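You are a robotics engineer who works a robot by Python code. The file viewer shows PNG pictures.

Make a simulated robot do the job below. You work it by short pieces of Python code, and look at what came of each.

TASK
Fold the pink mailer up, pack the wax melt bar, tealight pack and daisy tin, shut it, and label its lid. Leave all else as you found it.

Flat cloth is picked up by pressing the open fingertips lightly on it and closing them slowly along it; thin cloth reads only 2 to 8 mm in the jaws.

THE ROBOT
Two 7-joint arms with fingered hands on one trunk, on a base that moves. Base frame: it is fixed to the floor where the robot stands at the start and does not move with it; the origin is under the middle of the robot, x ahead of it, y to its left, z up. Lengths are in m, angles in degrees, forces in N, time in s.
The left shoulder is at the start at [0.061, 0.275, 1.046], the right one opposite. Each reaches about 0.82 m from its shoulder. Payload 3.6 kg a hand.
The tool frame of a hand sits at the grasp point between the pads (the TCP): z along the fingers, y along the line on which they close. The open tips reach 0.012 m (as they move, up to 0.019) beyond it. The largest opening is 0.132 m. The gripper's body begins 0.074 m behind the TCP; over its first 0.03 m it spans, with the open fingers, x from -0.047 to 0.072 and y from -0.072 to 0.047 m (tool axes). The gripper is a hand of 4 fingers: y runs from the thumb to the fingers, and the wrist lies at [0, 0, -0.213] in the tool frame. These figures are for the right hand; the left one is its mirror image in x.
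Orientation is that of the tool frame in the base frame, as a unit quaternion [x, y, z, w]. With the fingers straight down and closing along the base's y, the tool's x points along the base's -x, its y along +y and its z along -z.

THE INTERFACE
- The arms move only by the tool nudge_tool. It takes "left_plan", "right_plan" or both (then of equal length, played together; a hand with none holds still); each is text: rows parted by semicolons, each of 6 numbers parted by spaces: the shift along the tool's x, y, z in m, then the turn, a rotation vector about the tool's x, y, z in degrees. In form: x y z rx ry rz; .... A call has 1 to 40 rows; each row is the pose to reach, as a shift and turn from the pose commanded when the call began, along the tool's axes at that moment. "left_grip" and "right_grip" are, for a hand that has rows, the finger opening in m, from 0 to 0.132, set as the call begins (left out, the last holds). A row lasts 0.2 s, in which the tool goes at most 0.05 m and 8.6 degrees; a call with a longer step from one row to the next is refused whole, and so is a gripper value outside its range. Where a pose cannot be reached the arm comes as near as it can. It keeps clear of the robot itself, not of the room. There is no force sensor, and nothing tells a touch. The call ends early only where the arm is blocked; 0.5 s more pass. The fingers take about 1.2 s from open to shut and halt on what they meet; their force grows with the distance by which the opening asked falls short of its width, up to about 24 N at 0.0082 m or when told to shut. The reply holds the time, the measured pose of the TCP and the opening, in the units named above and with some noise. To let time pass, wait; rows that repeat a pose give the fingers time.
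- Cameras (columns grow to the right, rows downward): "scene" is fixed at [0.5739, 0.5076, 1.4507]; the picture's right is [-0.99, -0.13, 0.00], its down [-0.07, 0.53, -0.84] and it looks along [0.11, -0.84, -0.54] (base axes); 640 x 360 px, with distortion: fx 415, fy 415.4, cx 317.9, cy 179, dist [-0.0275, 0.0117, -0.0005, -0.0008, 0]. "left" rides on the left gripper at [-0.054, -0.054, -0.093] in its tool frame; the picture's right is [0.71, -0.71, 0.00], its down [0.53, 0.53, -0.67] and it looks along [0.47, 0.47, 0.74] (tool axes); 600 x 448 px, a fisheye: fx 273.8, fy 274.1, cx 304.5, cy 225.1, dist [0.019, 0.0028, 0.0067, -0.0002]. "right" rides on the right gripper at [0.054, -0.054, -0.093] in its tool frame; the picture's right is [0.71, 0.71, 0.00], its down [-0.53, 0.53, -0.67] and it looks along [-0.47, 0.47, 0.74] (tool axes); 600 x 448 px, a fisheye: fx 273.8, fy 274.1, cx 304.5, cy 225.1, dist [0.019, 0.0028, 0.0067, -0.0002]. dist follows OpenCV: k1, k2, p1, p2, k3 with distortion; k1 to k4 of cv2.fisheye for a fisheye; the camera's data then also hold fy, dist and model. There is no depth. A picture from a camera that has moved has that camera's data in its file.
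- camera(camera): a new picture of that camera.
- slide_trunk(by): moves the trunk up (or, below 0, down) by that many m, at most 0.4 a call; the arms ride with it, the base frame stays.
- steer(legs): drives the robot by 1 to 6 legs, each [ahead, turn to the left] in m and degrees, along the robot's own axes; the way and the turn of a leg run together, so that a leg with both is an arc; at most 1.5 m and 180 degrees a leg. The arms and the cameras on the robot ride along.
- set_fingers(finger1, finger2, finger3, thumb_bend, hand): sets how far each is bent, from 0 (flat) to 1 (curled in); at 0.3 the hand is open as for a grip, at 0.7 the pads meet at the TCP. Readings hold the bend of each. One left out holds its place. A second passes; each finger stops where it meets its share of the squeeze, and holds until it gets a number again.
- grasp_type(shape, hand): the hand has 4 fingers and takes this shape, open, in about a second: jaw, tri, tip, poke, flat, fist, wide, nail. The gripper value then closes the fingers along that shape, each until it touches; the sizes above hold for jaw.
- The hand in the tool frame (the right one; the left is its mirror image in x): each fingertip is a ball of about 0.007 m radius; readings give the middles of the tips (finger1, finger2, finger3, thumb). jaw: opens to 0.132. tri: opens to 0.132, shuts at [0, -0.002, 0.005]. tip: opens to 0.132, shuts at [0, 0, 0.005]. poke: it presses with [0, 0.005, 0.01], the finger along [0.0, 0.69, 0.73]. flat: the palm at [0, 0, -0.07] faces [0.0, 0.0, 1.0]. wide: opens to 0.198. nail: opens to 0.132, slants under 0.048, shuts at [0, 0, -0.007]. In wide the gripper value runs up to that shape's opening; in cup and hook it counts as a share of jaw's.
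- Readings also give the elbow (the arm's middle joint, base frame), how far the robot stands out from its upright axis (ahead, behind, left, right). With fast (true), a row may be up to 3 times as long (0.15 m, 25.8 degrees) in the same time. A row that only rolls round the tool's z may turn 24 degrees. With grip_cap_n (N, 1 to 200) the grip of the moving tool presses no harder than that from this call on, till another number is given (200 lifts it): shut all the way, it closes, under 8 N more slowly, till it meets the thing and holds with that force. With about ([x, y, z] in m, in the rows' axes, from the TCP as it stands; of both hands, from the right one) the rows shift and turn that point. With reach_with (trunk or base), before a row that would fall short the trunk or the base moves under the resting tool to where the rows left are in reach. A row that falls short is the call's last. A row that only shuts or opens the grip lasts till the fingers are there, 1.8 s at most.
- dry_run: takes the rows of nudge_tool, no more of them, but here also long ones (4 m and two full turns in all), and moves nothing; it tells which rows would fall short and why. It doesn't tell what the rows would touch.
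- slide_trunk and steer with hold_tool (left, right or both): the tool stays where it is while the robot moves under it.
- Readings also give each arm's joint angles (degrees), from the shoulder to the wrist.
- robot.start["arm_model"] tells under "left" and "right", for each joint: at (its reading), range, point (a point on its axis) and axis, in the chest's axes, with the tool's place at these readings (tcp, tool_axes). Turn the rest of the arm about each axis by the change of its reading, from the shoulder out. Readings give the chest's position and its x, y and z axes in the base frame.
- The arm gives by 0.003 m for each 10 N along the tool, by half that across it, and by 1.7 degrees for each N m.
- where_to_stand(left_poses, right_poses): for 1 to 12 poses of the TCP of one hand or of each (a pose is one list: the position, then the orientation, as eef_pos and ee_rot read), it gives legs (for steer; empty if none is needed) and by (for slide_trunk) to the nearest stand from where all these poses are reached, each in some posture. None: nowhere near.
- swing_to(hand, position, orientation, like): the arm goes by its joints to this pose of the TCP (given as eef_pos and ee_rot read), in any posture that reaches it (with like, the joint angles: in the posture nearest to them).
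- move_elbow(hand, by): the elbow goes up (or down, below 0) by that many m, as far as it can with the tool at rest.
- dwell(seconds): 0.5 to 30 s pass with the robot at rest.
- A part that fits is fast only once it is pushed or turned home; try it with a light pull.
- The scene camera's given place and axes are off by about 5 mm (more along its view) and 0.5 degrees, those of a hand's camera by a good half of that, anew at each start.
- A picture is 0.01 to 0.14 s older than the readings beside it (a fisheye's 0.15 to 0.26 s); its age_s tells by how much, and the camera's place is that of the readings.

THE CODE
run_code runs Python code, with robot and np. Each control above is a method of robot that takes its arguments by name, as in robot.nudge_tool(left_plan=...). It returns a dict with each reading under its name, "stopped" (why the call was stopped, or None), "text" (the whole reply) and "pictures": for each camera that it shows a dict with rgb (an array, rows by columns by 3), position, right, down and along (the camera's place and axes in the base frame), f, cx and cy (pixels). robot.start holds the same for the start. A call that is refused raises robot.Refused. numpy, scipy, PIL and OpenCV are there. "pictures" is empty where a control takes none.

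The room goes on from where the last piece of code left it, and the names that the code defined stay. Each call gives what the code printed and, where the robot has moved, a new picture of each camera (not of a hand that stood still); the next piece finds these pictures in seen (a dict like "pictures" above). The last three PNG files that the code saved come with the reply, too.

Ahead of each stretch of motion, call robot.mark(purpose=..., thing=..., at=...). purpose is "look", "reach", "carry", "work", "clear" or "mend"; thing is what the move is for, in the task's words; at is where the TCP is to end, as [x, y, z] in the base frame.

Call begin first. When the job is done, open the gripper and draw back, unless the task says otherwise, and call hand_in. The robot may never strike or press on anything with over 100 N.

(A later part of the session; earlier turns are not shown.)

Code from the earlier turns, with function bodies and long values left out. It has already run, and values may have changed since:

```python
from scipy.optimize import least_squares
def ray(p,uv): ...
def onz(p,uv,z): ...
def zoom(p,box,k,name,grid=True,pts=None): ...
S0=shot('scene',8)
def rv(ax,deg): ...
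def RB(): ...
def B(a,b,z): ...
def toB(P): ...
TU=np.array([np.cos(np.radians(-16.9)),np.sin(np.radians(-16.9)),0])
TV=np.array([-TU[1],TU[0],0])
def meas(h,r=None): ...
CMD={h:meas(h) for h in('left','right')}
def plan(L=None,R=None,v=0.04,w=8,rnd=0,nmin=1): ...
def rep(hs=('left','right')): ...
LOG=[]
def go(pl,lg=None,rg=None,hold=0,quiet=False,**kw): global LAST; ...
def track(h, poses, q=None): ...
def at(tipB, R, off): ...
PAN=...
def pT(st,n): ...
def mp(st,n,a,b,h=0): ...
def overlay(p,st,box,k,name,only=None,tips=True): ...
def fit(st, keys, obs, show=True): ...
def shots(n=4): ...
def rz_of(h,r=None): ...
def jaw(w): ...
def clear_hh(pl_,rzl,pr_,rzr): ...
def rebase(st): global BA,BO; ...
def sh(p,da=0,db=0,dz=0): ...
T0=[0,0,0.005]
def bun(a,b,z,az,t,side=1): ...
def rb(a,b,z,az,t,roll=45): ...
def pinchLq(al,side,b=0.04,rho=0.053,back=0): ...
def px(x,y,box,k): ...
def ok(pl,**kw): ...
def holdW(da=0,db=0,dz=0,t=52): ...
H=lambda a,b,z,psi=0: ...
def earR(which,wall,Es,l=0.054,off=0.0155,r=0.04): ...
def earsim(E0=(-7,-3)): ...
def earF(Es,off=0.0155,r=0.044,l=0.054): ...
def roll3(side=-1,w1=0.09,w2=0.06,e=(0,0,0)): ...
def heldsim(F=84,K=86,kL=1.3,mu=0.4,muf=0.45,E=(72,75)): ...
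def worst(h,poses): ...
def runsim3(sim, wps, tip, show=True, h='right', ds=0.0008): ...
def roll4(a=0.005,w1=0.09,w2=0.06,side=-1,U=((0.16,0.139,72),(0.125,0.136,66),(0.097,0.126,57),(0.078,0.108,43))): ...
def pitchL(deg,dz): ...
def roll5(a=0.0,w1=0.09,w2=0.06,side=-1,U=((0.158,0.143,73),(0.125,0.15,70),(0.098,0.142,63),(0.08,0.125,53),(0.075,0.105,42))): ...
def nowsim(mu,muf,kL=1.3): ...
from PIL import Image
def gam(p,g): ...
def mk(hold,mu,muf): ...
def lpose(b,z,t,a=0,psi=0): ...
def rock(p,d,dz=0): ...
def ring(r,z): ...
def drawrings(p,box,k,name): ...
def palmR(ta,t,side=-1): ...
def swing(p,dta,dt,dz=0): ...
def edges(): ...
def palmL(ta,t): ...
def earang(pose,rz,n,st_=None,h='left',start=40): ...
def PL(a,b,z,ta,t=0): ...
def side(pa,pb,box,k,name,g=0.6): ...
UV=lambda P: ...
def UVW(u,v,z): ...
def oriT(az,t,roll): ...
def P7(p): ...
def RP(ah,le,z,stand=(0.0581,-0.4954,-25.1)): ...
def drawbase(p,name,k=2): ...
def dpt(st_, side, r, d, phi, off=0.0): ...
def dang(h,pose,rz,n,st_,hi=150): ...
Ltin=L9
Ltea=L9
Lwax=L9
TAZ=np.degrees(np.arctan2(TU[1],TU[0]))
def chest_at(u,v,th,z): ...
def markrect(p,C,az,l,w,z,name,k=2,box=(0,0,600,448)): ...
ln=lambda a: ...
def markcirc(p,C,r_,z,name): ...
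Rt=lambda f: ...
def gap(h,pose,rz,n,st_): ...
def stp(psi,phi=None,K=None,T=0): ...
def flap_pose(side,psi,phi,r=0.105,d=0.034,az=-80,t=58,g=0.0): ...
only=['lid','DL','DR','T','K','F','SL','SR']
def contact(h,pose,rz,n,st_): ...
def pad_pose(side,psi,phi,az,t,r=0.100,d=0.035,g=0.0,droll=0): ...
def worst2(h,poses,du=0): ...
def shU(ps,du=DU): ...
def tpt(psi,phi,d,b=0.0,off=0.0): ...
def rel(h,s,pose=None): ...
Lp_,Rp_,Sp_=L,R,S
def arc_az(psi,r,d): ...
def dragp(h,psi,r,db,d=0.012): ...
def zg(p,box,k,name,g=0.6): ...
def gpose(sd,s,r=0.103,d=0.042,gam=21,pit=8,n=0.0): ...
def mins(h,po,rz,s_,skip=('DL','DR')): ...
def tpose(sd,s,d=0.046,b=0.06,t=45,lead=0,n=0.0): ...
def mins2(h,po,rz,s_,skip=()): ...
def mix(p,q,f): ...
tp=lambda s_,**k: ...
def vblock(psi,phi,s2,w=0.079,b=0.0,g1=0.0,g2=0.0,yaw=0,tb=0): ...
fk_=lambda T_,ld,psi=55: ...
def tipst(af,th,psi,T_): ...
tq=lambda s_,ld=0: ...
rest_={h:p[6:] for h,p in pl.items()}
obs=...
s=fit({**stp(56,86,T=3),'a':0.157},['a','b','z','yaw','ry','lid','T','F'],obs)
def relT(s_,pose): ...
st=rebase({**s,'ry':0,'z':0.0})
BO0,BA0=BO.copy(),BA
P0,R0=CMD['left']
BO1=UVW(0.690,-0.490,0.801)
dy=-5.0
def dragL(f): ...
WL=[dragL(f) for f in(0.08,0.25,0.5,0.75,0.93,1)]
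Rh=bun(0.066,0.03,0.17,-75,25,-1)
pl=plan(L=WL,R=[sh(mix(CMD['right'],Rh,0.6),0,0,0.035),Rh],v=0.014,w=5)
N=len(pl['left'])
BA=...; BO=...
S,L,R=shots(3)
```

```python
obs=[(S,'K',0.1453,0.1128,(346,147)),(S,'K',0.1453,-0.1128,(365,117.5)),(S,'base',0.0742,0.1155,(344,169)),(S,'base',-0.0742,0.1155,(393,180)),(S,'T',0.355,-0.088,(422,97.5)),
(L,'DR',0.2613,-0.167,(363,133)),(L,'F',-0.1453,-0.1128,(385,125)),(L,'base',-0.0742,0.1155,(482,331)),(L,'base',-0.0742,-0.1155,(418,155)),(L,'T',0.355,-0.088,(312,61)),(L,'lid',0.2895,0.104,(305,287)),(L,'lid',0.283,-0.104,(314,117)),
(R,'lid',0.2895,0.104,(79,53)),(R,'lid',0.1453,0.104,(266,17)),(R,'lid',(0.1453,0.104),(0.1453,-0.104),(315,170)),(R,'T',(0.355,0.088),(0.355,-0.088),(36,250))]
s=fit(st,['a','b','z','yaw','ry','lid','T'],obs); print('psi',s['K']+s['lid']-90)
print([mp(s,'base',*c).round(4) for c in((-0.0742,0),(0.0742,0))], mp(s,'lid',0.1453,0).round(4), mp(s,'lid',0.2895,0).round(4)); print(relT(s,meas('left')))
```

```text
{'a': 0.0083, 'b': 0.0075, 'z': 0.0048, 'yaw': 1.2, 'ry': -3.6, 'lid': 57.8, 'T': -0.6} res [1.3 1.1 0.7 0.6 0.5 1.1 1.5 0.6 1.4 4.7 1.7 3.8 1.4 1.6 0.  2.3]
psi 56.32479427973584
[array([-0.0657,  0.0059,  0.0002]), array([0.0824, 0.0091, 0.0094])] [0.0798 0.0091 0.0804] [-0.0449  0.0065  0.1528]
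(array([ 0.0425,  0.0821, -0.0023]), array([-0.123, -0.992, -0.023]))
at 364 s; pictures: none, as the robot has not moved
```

```python
import inspect,time
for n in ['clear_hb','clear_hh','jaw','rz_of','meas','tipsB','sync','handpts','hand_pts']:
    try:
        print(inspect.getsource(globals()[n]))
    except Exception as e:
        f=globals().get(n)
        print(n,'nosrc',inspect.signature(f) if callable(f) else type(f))
print(PAN)
S,L,R=shots()
rep()
Image.fromarray(S['rgb']).resize((1280,720),Image.BICUBIC).save('s.png');Image.fromarray(L['rgb']).resize((1200,896),Image.BICUBIC).save('l.png');Image.fromarray(R['rgb']).resize((1200,896),Image.BICUBIC).save('r.png')
```

```text
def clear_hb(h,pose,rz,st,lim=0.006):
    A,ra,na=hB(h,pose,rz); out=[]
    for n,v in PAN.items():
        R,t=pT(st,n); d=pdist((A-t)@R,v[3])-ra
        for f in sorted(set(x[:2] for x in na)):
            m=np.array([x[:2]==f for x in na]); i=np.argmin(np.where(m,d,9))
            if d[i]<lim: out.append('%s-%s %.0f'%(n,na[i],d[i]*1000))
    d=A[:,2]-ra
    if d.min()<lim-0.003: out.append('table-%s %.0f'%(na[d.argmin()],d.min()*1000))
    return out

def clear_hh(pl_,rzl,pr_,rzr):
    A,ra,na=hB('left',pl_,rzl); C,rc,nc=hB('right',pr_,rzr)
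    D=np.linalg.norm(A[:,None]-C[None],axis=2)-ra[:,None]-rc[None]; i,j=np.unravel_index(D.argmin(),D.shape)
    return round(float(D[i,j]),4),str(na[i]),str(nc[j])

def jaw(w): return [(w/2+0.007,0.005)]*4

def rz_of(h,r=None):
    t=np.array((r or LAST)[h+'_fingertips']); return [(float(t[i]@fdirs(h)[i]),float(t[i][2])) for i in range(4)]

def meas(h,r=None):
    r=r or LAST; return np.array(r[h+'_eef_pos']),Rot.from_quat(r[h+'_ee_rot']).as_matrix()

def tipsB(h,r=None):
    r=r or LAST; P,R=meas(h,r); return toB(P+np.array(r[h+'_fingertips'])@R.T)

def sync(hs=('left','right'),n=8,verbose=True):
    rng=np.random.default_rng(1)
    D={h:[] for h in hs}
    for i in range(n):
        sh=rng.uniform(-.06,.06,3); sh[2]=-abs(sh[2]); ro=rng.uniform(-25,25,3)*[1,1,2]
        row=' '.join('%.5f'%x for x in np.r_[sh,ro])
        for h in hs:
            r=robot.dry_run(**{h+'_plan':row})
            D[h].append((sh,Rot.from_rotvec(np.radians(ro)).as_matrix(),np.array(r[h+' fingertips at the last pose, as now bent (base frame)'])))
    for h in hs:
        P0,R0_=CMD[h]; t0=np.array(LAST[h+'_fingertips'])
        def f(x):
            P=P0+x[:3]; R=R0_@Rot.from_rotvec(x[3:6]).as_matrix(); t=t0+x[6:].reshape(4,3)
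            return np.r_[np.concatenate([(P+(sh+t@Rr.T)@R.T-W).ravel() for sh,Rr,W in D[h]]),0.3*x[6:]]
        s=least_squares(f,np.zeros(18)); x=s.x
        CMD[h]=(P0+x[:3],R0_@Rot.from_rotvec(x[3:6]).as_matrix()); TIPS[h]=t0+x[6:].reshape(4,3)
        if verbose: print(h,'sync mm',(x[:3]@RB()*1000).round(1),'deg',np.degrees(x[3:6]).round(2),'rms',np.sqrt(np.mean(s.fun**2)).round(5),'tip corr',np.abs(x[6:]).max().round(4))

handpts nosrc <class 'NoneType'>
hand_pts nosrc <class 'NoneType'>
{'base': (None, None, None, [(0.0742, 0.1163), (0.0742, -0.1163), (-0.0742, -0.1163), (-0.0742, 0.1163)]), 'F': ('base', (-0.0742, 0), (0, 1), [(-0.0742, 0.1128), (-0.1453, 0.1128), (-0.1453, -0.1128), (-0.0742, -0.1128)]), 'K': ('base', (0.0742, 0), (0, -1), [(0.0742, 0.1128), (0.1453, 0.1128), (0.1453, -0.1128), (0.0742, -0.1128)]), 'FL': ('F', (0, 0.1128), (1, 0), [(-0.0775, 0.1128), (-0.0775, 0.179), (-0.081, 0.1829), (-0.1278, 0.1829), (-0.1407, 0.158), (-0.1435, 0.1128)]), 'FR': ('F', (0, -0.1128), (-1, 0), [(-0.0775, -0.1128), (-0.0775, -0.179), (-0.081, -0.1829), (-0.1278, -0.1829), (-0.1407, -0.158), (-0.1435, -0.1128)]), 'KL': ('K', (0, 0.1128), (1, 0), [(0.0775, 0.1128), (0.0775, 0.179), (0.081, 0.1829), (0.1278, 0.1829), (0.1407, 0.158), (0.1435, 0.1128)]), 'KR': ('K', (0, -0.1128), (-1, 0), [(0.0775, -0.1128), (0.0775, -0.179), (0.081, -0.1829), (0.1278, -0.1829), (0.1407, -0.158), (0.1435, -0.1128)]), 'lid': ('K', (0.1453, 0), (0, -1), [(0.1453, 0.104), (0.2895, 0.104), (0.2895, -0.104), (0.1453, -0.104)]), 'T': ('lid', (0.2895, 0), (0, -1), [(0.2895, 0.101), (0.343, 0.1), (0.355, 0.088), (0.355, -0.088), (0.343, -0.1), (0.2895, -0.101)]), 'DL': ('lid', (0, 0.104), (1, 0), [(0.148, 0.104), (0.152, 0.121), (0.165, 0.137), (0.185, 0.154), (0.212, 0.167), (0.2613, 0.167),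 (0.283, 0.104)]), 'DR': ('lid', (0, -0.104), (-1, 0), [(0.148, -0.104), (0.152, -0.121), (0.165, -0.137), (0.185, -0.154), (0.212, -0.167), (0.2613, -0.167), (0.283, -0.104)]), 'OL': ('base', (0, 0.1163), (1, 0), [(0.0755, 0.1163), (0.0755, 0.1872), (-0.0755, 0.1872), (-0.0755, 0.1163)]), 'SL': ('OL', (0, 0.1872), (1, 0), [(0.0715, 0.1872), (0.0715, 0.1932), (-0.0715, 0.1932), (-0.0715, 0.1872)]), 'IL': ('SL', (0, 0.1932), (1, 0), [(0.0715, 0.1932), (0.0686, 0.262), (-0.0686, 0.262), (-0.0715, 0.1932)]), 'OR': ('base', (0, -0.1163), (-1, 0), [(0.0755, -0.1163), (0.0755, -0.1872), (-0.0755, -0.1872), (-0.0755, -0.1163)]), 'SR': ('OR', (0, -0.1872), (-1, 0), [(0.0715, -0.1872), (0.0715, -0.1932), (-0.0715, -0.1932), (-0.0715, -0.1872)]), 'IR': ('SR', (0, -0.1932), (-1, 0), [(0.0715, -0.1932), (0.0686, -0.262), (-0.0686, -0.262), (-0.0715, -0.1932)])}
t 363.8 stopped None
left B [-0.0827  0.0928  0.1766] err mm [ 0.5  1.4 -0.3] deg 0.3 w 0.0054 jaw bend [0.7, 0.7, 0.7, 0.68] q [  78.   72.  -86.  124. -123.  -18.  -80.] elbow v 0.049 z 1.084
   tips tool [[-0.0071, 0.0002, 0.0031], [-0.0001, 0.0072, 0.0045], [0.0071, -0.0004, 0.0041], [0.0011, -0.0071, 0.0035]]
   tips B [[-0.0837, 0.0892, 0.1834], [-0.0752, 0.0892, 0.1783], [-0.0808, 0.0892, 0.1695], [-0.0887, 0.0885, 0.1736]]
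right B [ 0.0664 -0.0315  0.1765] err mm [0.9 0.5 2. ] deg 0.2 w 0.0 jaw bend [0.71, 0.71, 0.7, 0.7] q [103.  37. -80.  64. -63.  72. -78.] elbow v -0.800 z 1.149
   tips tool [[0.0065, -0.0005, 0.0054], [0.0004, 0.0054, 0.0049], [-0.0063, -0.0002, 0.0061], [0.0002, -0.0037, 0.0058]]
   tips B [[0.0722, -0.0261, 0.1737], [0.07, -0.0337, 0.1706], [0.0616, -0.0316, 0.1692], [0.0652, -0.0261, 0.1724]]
at 364 s; pictures: s.png, l.png, r.png
```

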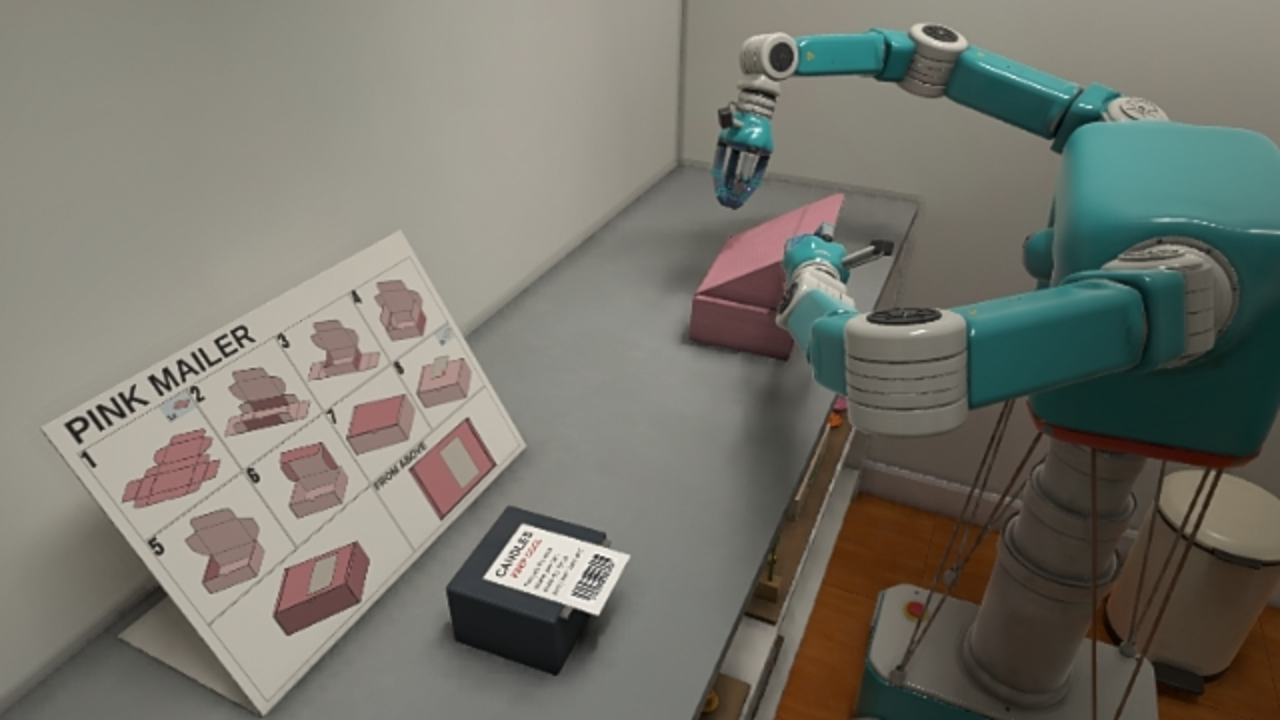

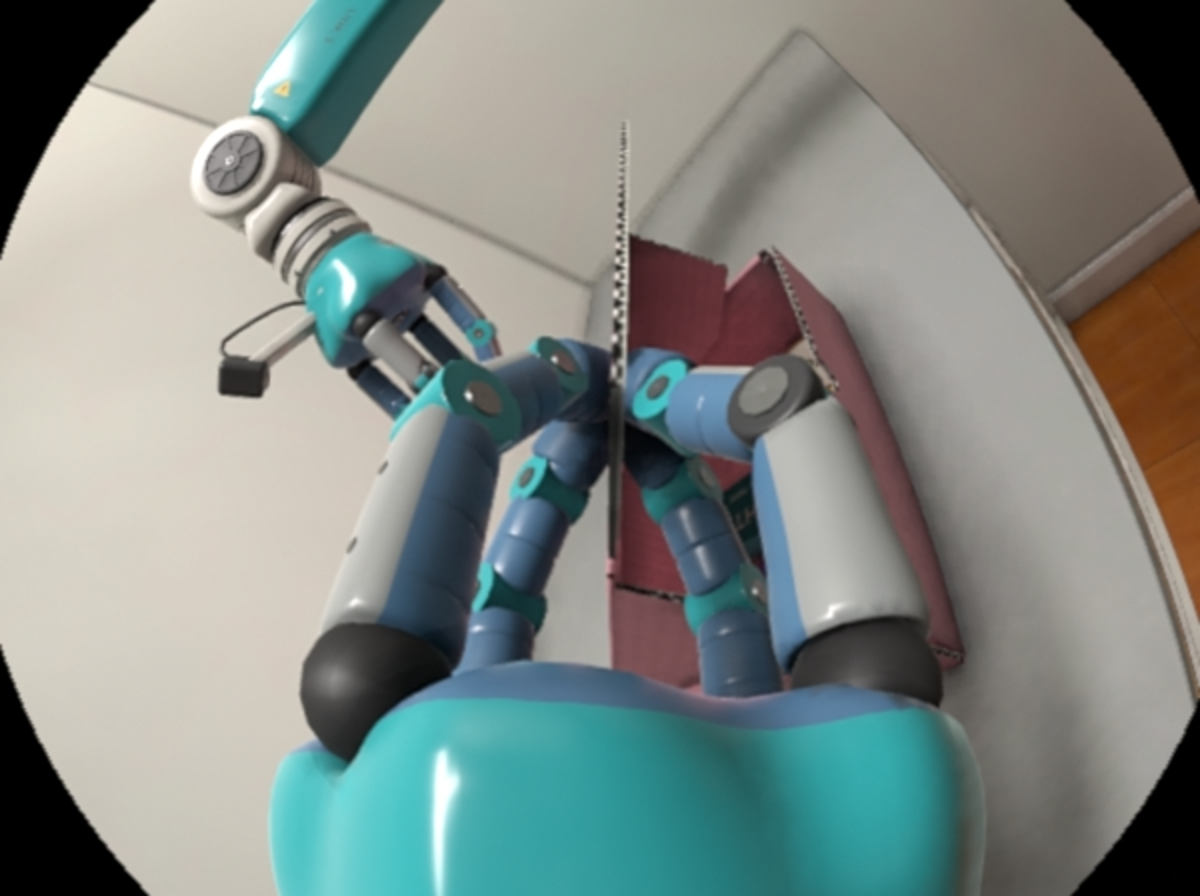

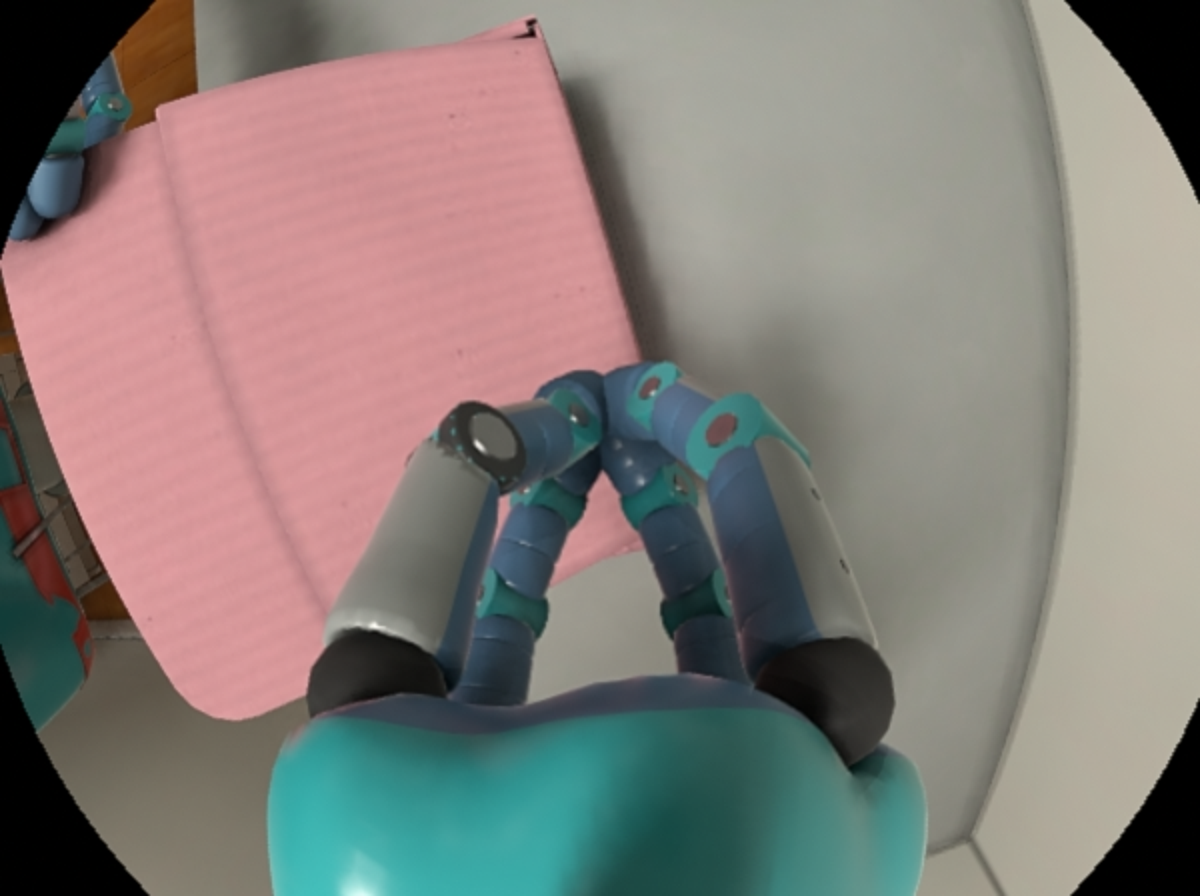

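```python
print(only)
overlay(R,s,(0,0,600,448),2,'r.png',only=['lid','T','K'])
overlay(S,s,(320,60,460,190),7,'s.png',only=only)
overlay(L,s,(200,40,520,380),3,'l.png',only=['lid','T','F','DL','DR','OR'])
rzR=rz_of('right'); rzL=rz_of('left')
print(relT(s,meas('left')))
cr=mp(s,'lid',0.2895,0); print('crease',cr,'hinge',mp(s,'lid',0.1453,0))
def flat(s,cr):
    o={**s,'ry':0,'z':0.0005}
    def f(x):
        q={**o,'a':x[0]/1000,'lid':x[1]}; return (mp(q,'lid',0.2895,0)-cr)[[0,2]]*1000
    x=least_squares(f,[0,56]).x; q={**o,'a':x[0]/1000,'lid':x[1]}
    q['T']=s['T']+(s['lid']-s['ry'])-x[1]
    return q
sf=flat(s,cr); print({k:round(float(v),4) for k,v in sf.items()})
for a_ in (0.060,0.064,0.068,0.072):
  for z_ in (0.095,0.09,0.085):
    po=bun(a_,0.02,z_,-75,25,-1)
    g=gap('right',po,rzR,'lid',sf); g2=gap('right',po,rzR,'lid',s)
    print(a_,z_,'flat gap %.4f %s r %.4f b %.3f'%(g[0],g[1],g[2][0]-0.1453,g[2][1]),'| now %.4f r %.4f'%(g2[0],g2[2][0]-0.1453))
```

```text
['lid', 'DL', 'DR', 'T', 'K', 'F', 'SL', 'SR']
(array([ 0.0425,  0.0821, -0.0023]), array([-0.123, -0.992, -0.023]))
crease [-0.04486862  0.0065352   0.15278917] hinge [0.07983317 0.00914116 0.0804268 ]
{'F': 85.5218, 'K': 88.5, 'lid': 57.2226, 'FL': 90.0, 'FR': 90.0, 'KL': 90.0, 'KR': 90.0, 'OR': 90.0, 'SR': 85.0, 'IR': 94.0, 'DR': 86.0, 'DL': 86.0, 'OL': 90.0, 'SL': 88.0, 'IL': 92.0, 'T': 3.5563, 'z': 0.0005, 'a': -0.0018, 'b': 0.0075, 'yaw': 1.2443, 'ry': 0.0}
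0.06 0.095 flat gap -0.0046 f3d r 0.0282 b -0.031 | now -0.0096 r 0.0441
0.06 0.09 flat gap -0.0088 f3d r 0.0254 b -0.031 | now -0.0096 r 0.0503
0.06 0.085 flat gap -0.0090 f3m r 0.0433 b -0.046 | now -0.0096 r 0.0565
0.064 0.095 flat gap -0.0024 f3d r 0.0249 b -0.031 | now -0.0092 r 0.0326
0.064 0.09 flat gap -0.0065 f3d r 0.0221 b -0.031 | now -0.0094 r 0.0425
0.064 0.085 flat gap -0.0091 f3d r 0.0274 b -0.037 | now -0.0094 r 0.0487
0.068 0.095 flat gap -0.0001 f3d r 0.0216 b -0.031 | now -0.0091 r 0.0212
0.068 0.09 flat gap -0.0043 f3d r 0.0188 b -0.031 | now -0.0093 r 0.0347
0.068 0.085 flat gap -0.0084 f3d r 0.0160 b -0.031 | now -0.0093 r 0.0409
0.072 0.095 flat gap 0.0021 f3d r 0.0183 b -0.031 | now -0.0071 r 0.0177
0.072 0.09 flat gap -0.0020 f3d r 0.0155 b -0.031 | now -0.0090 r 0.0232
0.072 0.085 flat gap -0.0061 f3d r 0.0127 b -0.031 | now -0.0091 r 0.0331
at 364 s; pictures: r.png, s.png, l.png
```

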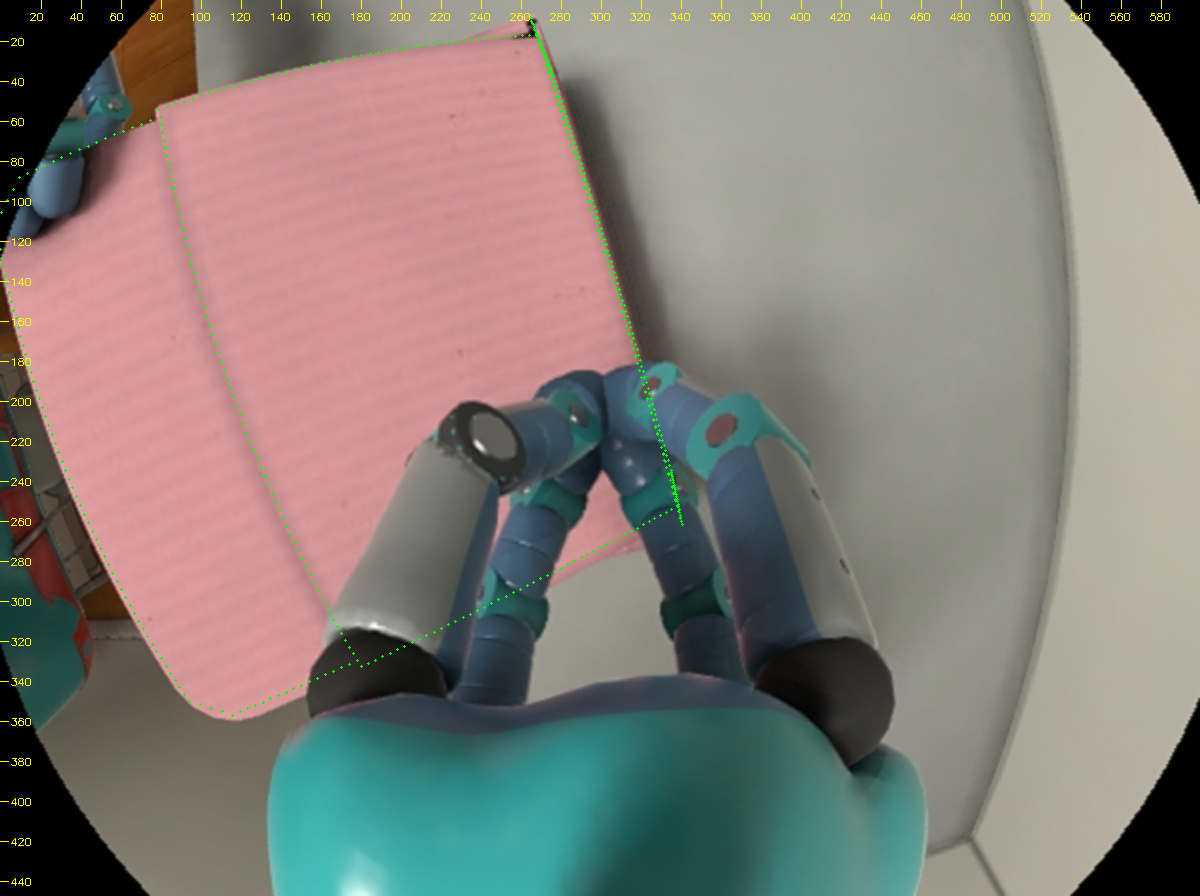

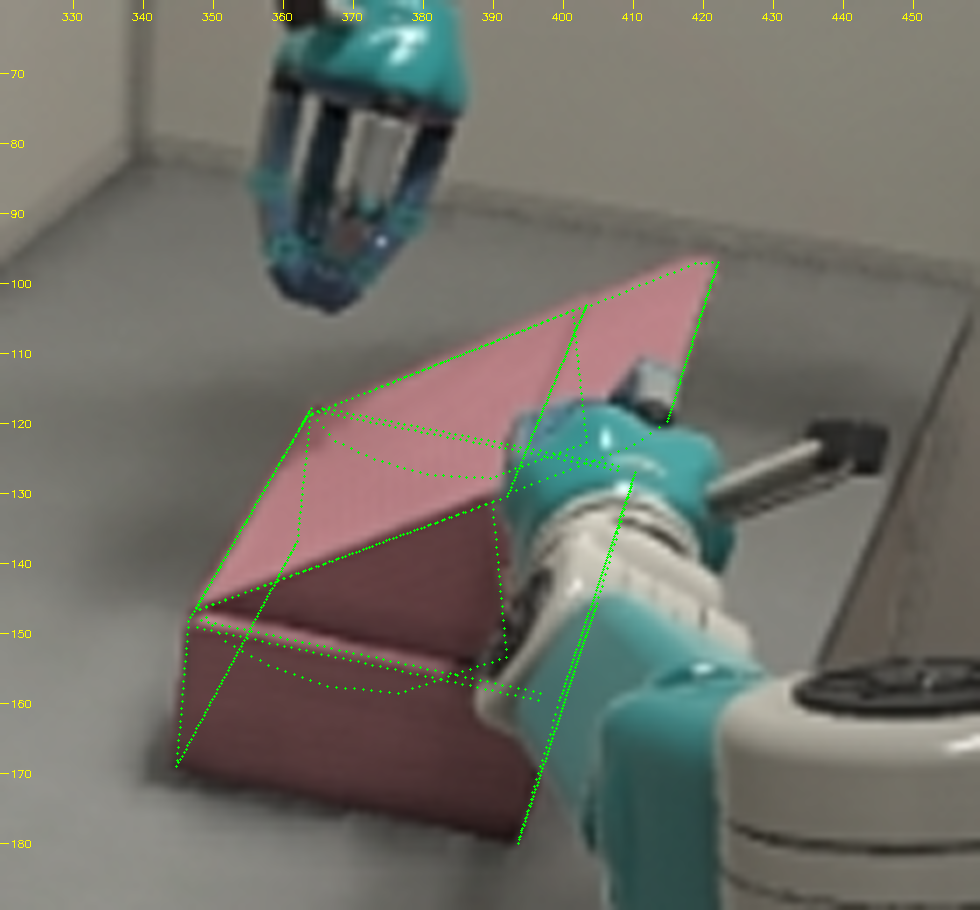

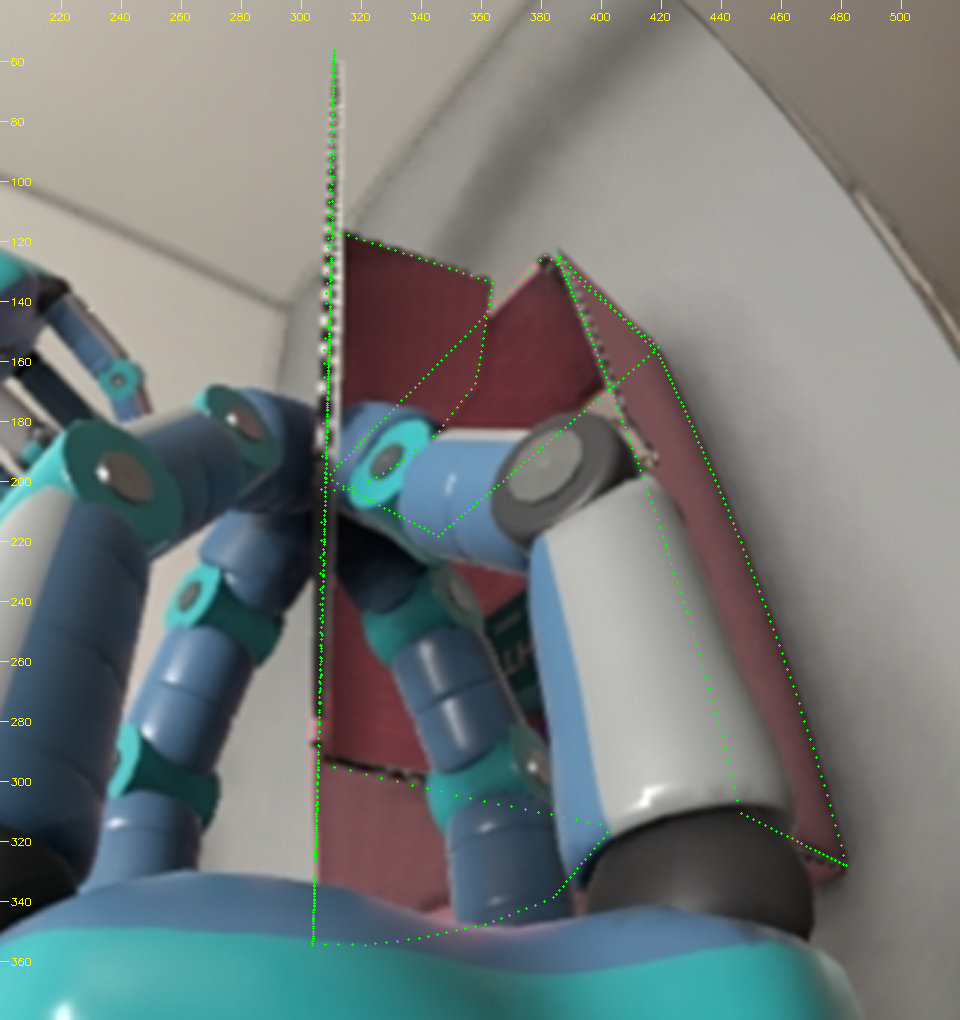

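```python
zg(L,(330,130,450,300),6,'l.png',g=0.55)
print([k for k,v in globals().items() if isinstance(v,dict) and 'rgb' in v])
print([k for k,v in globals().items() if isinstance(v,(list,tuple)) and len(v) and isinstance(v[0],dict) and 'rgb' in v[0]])
print(toB(L['position']))
import os; print(sorted(os.listdir('.'))[:100])
print(len(LOG), [ (i,l['clock'],list(l['pictures'])) for i,l in enumerate(LOG) if l.get('pictures')][-30:])
```

```text
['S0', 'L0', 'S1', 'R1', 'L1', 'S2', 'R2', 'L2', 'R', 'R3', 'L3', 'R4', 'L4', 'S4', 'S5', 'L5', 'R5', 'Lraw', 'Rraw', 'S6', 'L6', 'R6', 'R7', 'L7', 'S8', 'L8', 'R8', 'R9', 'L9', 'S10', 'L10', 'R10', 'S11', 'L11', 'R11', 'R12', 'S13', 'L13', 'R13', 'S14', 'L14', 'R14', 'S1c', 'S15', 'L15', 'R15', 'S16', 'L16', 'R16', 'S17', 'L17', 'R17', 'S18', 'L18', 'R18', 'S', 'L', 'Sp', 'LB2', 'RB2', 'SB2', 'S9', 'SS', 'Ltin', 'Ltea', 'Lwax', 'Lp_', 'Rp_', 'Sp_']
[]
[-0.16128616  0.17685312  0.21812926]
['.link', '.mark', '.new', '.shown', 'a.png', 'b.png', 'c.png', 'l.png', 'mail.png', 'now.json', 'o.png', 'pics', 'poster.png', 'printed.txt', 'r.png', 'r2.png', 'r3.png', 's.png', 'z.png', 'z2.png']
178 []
at 364 s; pictures: l.png
```

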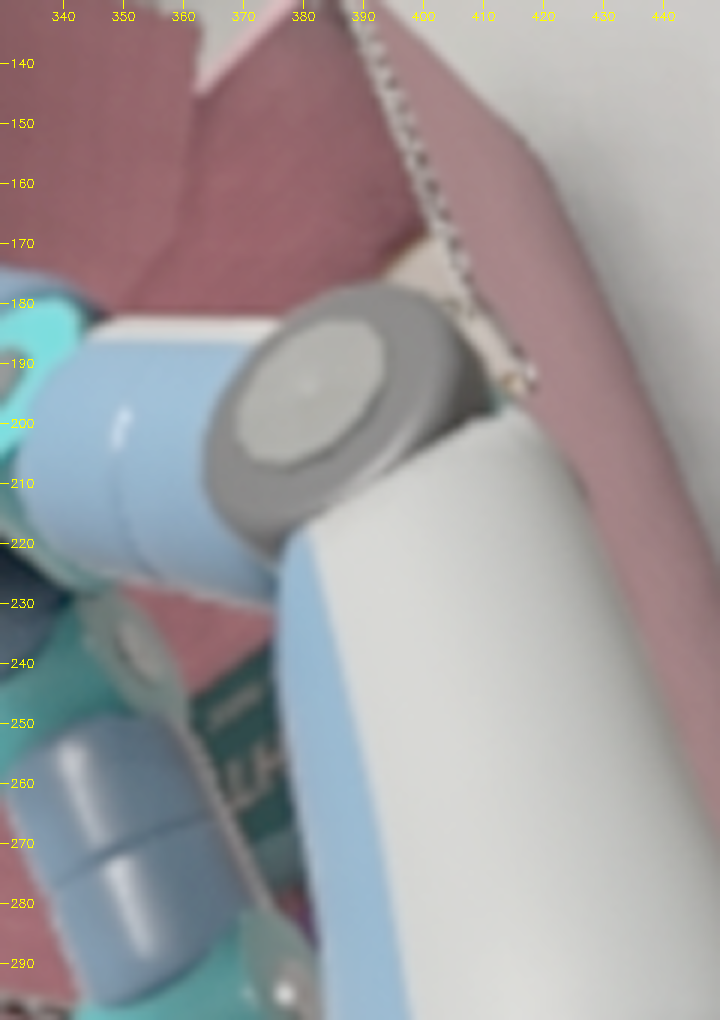

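```python
im=np.concatenate([np.concatenate([Ltin['rgb'],Ltea['rgb']],1),np.concatenate([Lwax['rgb'],Lp_['rgb']],1)],0)
Image.fromarray(im).save('a.png')
zoom(S0,(200,100,500,330),4,'b.png')
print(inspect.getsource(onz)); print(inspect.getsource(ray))
for nm,uv in (('tin far edge',(397,173)),('tea rear edge',(362,247)),('tea rear edge2',(375,237)),('tea top left edge',(372,272)),('tea bottom',(375,278)),('wax',(380,283))):
    print(nm,[toB(onz(L,uv,0.801+z)).round(3).tolist() for z in (0.005,0.02,0.035)])
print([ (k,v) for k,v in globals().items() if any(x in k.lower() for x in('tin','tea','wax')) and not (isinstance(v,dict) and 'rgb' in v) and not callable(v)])
```

```text
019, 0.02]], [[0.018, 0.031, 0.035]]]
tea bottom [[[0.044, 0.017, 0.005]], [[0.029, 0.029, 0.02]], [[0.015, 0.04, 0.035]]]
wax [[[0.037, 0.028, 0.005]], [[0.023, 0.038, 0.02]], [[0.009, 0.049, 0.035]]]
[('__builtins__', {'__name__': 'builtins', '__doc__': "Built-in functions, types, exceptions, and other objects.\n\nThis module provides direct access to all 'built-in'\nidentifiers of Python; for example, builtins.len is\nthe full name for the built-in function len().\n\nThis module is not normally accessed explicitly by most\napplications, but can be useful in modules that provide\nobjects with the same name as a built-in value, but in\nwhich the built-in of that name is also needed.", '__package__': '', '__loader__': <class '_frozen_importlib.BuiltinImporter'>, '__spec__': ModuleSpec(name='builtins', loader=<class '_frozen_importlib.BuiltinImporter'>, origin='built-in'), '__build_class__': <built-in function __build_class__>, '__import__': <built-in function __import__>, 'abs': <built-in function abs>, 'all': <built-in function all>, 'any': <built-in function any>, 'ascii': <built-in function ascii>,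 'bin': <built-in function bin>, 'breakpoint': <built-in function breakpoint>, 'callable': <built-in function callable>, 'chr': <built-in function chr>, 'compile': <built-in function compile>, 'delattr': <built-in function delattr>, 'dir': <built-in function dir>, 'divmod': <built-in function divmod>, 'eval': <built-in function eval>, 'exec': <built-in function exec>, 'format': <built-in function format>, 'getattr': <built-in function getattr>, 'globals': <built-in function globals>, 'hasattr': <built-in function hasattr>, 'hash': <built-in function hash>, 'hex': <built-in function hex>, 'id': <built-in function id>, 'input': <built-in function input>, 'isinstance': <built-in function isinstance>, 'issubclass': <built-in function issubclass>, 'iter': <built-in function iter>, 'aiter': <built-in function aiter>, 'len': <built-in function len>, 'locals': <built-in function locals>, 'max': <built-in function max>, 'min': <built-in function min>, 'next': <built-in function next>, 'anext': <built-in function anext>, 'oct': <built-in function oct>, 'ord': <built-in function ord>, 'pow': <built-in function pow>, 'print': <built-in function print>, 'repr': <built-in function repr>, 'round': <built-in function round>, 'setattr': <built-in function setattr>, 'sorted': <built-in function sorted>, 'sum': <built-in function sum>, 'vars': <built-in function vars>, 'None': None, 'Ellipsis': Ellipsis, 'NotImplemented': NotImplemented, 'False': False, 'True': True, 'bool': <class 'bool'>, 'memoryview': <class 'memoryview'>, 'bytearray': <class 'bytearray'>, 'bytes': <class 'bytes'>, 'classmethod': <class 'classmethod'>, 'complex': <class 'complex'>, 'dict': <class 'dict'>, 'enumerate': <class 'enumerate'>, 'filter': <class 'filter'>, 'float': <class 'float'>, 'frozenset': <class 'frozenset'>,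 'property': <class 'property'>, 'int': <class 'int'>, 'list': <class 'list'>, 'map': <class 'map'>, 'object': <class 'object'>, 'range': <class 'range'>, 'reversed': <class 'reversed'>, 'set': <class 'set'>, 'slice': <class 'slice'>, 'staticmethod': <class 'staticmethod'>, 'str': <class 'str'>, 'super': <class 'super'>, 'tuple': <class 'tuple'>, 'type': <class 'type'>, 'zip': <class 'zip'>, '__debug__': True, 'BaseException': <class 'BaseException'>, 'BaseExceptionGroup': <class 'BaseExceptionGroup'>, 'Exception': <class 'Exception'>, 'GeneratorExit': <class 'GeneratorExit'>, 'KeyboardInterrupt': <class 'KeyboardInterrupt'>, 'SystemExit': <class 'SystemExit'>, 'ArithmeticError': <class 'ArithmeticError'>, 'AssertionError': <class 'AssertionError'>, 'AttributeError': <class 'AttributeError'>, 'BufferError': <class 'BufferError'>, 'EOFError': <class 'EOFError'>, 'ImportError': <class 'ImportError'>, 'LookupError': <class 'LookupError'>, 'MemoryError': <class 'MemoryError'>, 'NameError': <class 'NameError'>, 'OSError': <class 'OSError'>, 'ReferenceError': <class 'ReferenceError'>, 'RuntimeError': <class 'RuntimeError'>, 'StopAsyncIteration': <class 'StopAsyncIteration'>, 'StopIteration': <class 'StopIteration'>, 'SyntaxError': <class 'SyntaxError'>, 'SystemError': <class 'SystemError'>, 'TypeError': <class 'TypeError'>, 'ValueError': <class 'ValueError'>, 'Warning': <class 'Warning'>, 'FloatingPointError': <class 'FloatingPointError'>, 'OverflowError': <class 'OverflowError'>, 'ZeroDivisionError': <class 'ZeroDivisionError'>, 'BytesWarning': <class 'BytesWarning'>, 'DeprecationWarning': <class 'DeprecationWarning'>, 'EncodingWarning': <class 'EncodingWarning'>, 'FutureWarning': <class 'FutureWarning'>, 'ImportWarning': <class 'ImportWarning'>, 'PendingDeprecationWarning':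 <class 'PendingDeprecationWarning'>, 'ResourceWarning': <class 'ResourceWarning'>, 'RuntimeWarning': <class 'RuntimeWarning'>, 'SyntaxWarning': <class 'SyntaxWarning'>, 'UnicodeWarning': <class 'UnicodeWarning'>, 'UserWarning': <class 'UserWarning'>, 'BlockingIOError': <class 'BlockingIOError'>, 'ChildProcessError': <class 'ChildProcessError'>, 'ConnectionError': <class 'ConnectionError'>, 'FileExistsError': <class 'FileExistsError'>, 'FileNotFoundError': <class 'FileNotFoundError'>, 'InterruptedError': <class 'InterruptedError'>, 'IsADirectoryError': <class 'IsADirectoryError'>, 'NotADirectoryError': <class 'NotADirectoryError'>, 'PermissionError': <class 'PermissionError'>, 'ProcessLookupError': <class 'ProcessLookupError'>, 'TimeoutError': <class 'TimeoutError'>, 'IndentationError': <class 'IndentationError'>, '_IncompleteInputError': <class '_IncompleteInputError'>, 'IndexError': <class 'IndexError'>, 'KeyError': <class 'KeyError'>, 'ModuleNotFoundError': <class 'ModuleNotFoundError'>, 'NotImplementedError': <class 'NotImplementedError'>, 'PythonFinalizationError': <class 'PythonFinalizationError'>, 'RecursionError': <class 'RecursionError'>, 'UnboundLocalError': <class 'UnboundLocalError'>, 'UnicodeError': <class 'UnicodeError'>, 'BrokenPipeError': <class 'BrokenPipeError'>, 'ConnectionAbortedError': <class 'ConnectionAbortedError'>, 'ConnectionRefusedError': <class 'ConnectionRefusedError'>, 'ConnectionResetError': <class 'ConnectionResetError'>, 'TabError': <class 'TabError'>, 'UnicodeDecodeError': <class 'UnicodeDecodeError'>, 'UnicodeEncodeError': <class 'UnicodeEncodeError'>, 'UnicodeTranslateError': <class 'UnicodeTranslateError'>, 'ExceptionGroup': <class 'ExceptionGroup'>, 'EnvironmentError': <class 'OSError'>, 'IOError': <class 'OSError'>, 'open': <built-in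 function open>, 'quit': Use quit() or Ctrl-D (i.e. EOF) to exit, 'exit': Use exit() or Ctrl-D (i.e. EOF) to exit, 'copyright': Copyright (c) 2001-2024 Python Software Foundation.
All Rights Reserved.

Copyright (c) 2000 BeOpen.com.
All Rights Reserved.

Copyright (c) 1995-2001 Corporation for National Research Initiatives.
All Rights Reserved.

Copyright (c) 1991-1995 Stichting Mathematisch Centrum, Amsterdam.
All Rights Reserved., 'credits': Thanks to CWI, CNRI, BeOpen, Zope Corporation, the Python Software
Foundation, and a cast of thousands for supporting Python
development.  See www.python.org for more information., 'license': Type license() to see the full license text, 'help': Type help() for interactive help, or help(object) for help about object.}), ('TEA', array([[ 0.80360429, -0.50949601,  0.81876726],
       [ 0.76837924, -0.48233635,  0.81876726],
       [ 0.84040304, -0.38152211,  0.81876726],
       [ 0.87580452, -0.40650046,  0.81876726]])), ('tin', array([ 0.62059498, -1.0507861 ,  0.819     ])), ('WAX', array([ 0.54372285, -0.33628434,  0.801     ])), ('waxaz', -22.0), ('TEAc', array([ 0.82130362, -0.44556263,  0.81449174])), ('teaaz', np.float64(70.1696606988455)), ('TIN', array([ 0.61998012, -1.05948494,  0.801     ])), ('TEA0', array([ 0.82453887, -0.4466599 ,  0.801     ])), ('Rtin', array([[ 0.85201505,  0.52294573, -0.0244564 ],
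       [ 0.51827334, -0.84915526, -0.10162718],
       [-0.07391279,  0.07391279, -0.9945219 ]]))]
at 364 s; pictures: a.png, b.png
```

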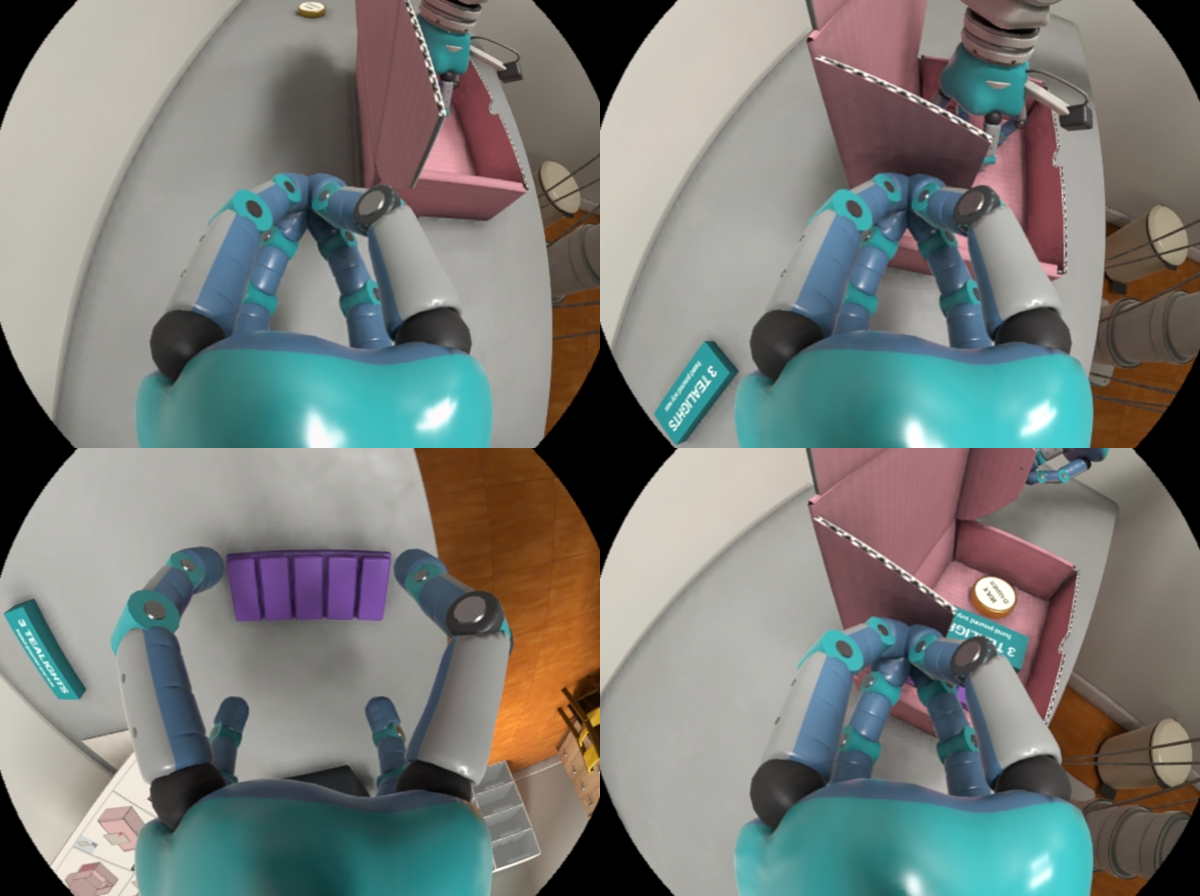

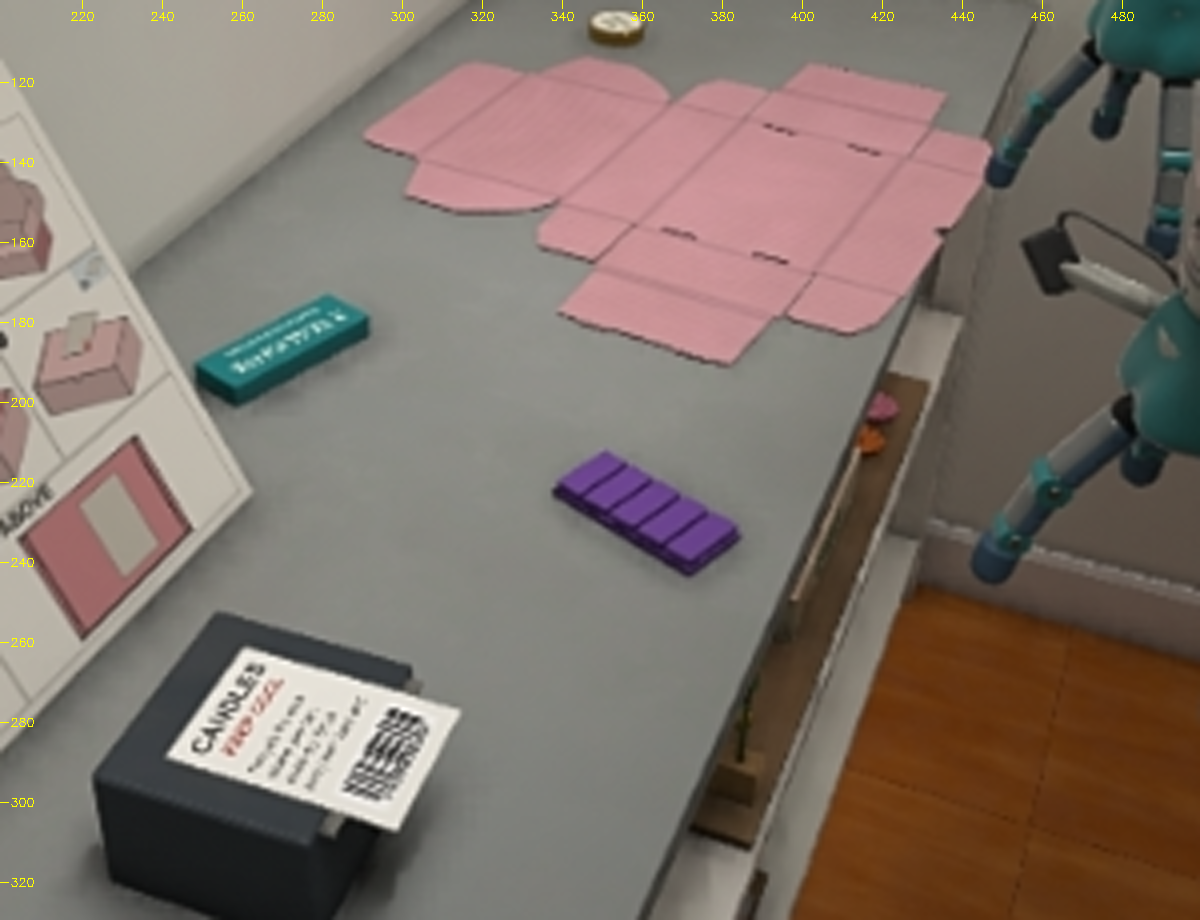

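```python
st=rebase(sf); print(st, UV(BO) if 'UV' in globals() and False else '', BO@TU, BO@TV)
def vblockL(psi,phi,s2,w=0.079,b=0.0,g1=0.0,g2=0.0,tb=0):
    s_=stp(psi,86,T=phi); D=2**.5*(w/2+0.007); F_=mp(s_,'T',0.2895+s2,b,-0.0075-g2)
    s1=np.linspace(-0.01,0.09,1001); Q=np.array([mp(s_,'lid',0.2895-x,b,-0.0075-g1) for x in(0,1)]); P=Q[0]+s1[:,None]*(Q[1]-Q[0])
    i=np.argmin(abs(np.linalg.norm(P-F_,axis=1)-D)+(s1<0)); u=(P[i]-F_)/np.linalg.norm(P[i]-F_)
    z=np.array([u[2],0,-u[0]]); c=np.array([0,-1.,0]); e=np.cross(z,c); x,y=(e-c),(-c-e)
    return at((P[i]+F_)/2,RB()@np.stack([x/2**.5,y/2**.5,z],1),T0),round(s1[i],3),round(np.degrees(np.arctan2(z[0],-z[2])))
SEQ=[(55,45,.048),(55,60,.046),(55,76,.042),(56,90,.039),(56,102,.035),(63,102,.035),(70,101,.035)]
for q in SEQ:
    po,s1,pit=vblockL(*q,b=0.005)
    print(q,'s1',s1,'pitch',pit,'tcp',toB(po[0]).round(3),'cam',toB(po[0]+po[1]@[-0.054,-0.054,-0.093]).round(3),[clear_hh(po,jaw(0.079),bun(0.074,bb,0.09,az,t,-1),rzR)[0] for bb,az,t in((0.02,-75,25),(0.0,-75,25),(0.0,-90,30),(0.0,-110,30))],mins2('left',po,jaw(0.079),stp(q[0],86,T=q[1])))
print(toB(CMD['right'][0]),toB(CMD['right'][0]-0.213*CMD['right'][1][:,2]))
for az,t in((-75,25),(-90,30),(-110,30)):
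    po=bun(0.074,0.0,0.09,az,t,-1); print(az,t,gap('right',po,rzR,'lid',st),'wrist',toB(po[0]-0.213*po[1][:,2]).round(3)); track('right',plan(R=[po])['right'])
print('L now',relT(st,meas('left')),relT(st,CMD['left']))
```

```text
{'F': np.float64(85.52183987229799), 'K': 88.5, 'lid': np.float64(57.222567817986864), 'FL': 90, 'FR': 90, 'KL': 90, 'KR': 90, 'OR': 90, 'SR': 85, 'IR': 94, 'DR': 86, 'DL': 86, 'OL': 90, 'SL': 88, 'IL': 92, 'T': np.float64(3.5563222916691117), 'z': 0.0005, 'ry': 0}  0.6876510869290103 -0.48266796151892666
(55, 45, 0.048) s1 0.016 pitch -2 tcp [-0.058  0.005  0.157] cam [-0.055 -0.071  0.25 ] [0.0256, 0.0208, 0.0347, 0.0524] ['lid-f1d -2', 'T-f3d -2']
(55, 60, 0.046) s1 0.02 pitch 7 tcp [-0.055  0.005  0.15 ] cam [-0.065 -0.071  0.243] [0.0288, 0.024, 0.0368, 0.054] ['lid-f1d -2', 'T-f3d -2']
(55, 76, 0.042) s1 0.029 pitch 10 tcp [-0.047  0.005  0.143] cam [-0.063 -0.071  0.235] [0.0242, 0.019, 0.0312, 0.0484] ['lid-f1d -2', 'T-f3d -2']
(56, 90, 0.039) s1 0.039 pitch 11 tcp [-0.04   0.005  0.135] cam [-0.058 -0.071  0.227] [0.0182, 0.0136, 0.0257, 0.0429] ['lid-f2d -2', 'T-thd -2']
(56, 102, 0.035) s1 0.049 pitch 7 tcp [-0.032  0.005  0.132] cam [-0.043 -0.071  0.224] [0.0071, 0.0021, 0.014, 0.0313] ['lid-f2d -2', 'T-f3d -2']
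(63, 102, 0.035) s1 0.049 pitch 14 tcp [-0.038  0.005  0.118] cam [-0.061 -0.071  0.208] [0.0207, 0.0152, 0.0273, 0.0443] ['lid-f1d -2', 'T-thd -2']
(70, 101, 0.035) s1 0.049 pitch 21 tcp [-0.043  0.005  0.104] cam [-0.077 -0.071  0.191] [0.0336, 0.0293, 0.0413, 0.0557] ['F-thd 10', 'lid-f2d -2', 'T-f3d -2']
[ 0.06636339 -0.04098131  0.17453154] [ 0.04118239 -0.12740528  0.3675751 ]
-75 25 (np.float64(-0.0015101075391818618), 'f3d', array([ 0.1600777 , -0.0022978 , -0.00873989])) wrist [ 0.05  -0.089  0.288]
right end q [ 97.  29. -82.  61. -67.  65. -79.] max err 0.0 0.0 elbow v min -0.792 end -0.769
-90 30 (np.float64(-0.001323075034052242), 'f3d', array([ 0.15926989, -0.00330795, -0.00892692])) wrist [ 0.074 -0.109  0.279]
right end q [  94.   27.  -76.   51.  -62.   71. -102.] max err 0.0 0.0 elbow v min -0.791 end -0.760
-110 30 (np.float64(-0.0005345716665928499), 'f3d', array([ 0.15811301, -0.00463207, -0.00971543])) wrist [ 0.111 -0.102  0.279]
right end q [  98.    8.  -74.   11.  -58.   92. -138.] max err 0.0006 0.1 elbow v min -0.790 end -0.656
L now (array([ 0.0424,  0.0821, -0.0022]), array([-0.122, -0.992, -0.024])) (array([ 0.043 ,  0.0807, -0.0022]), array([-0.12 , -0.993, -0.019]))
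at 364 s; pictures: none, as the robot has not moved
```

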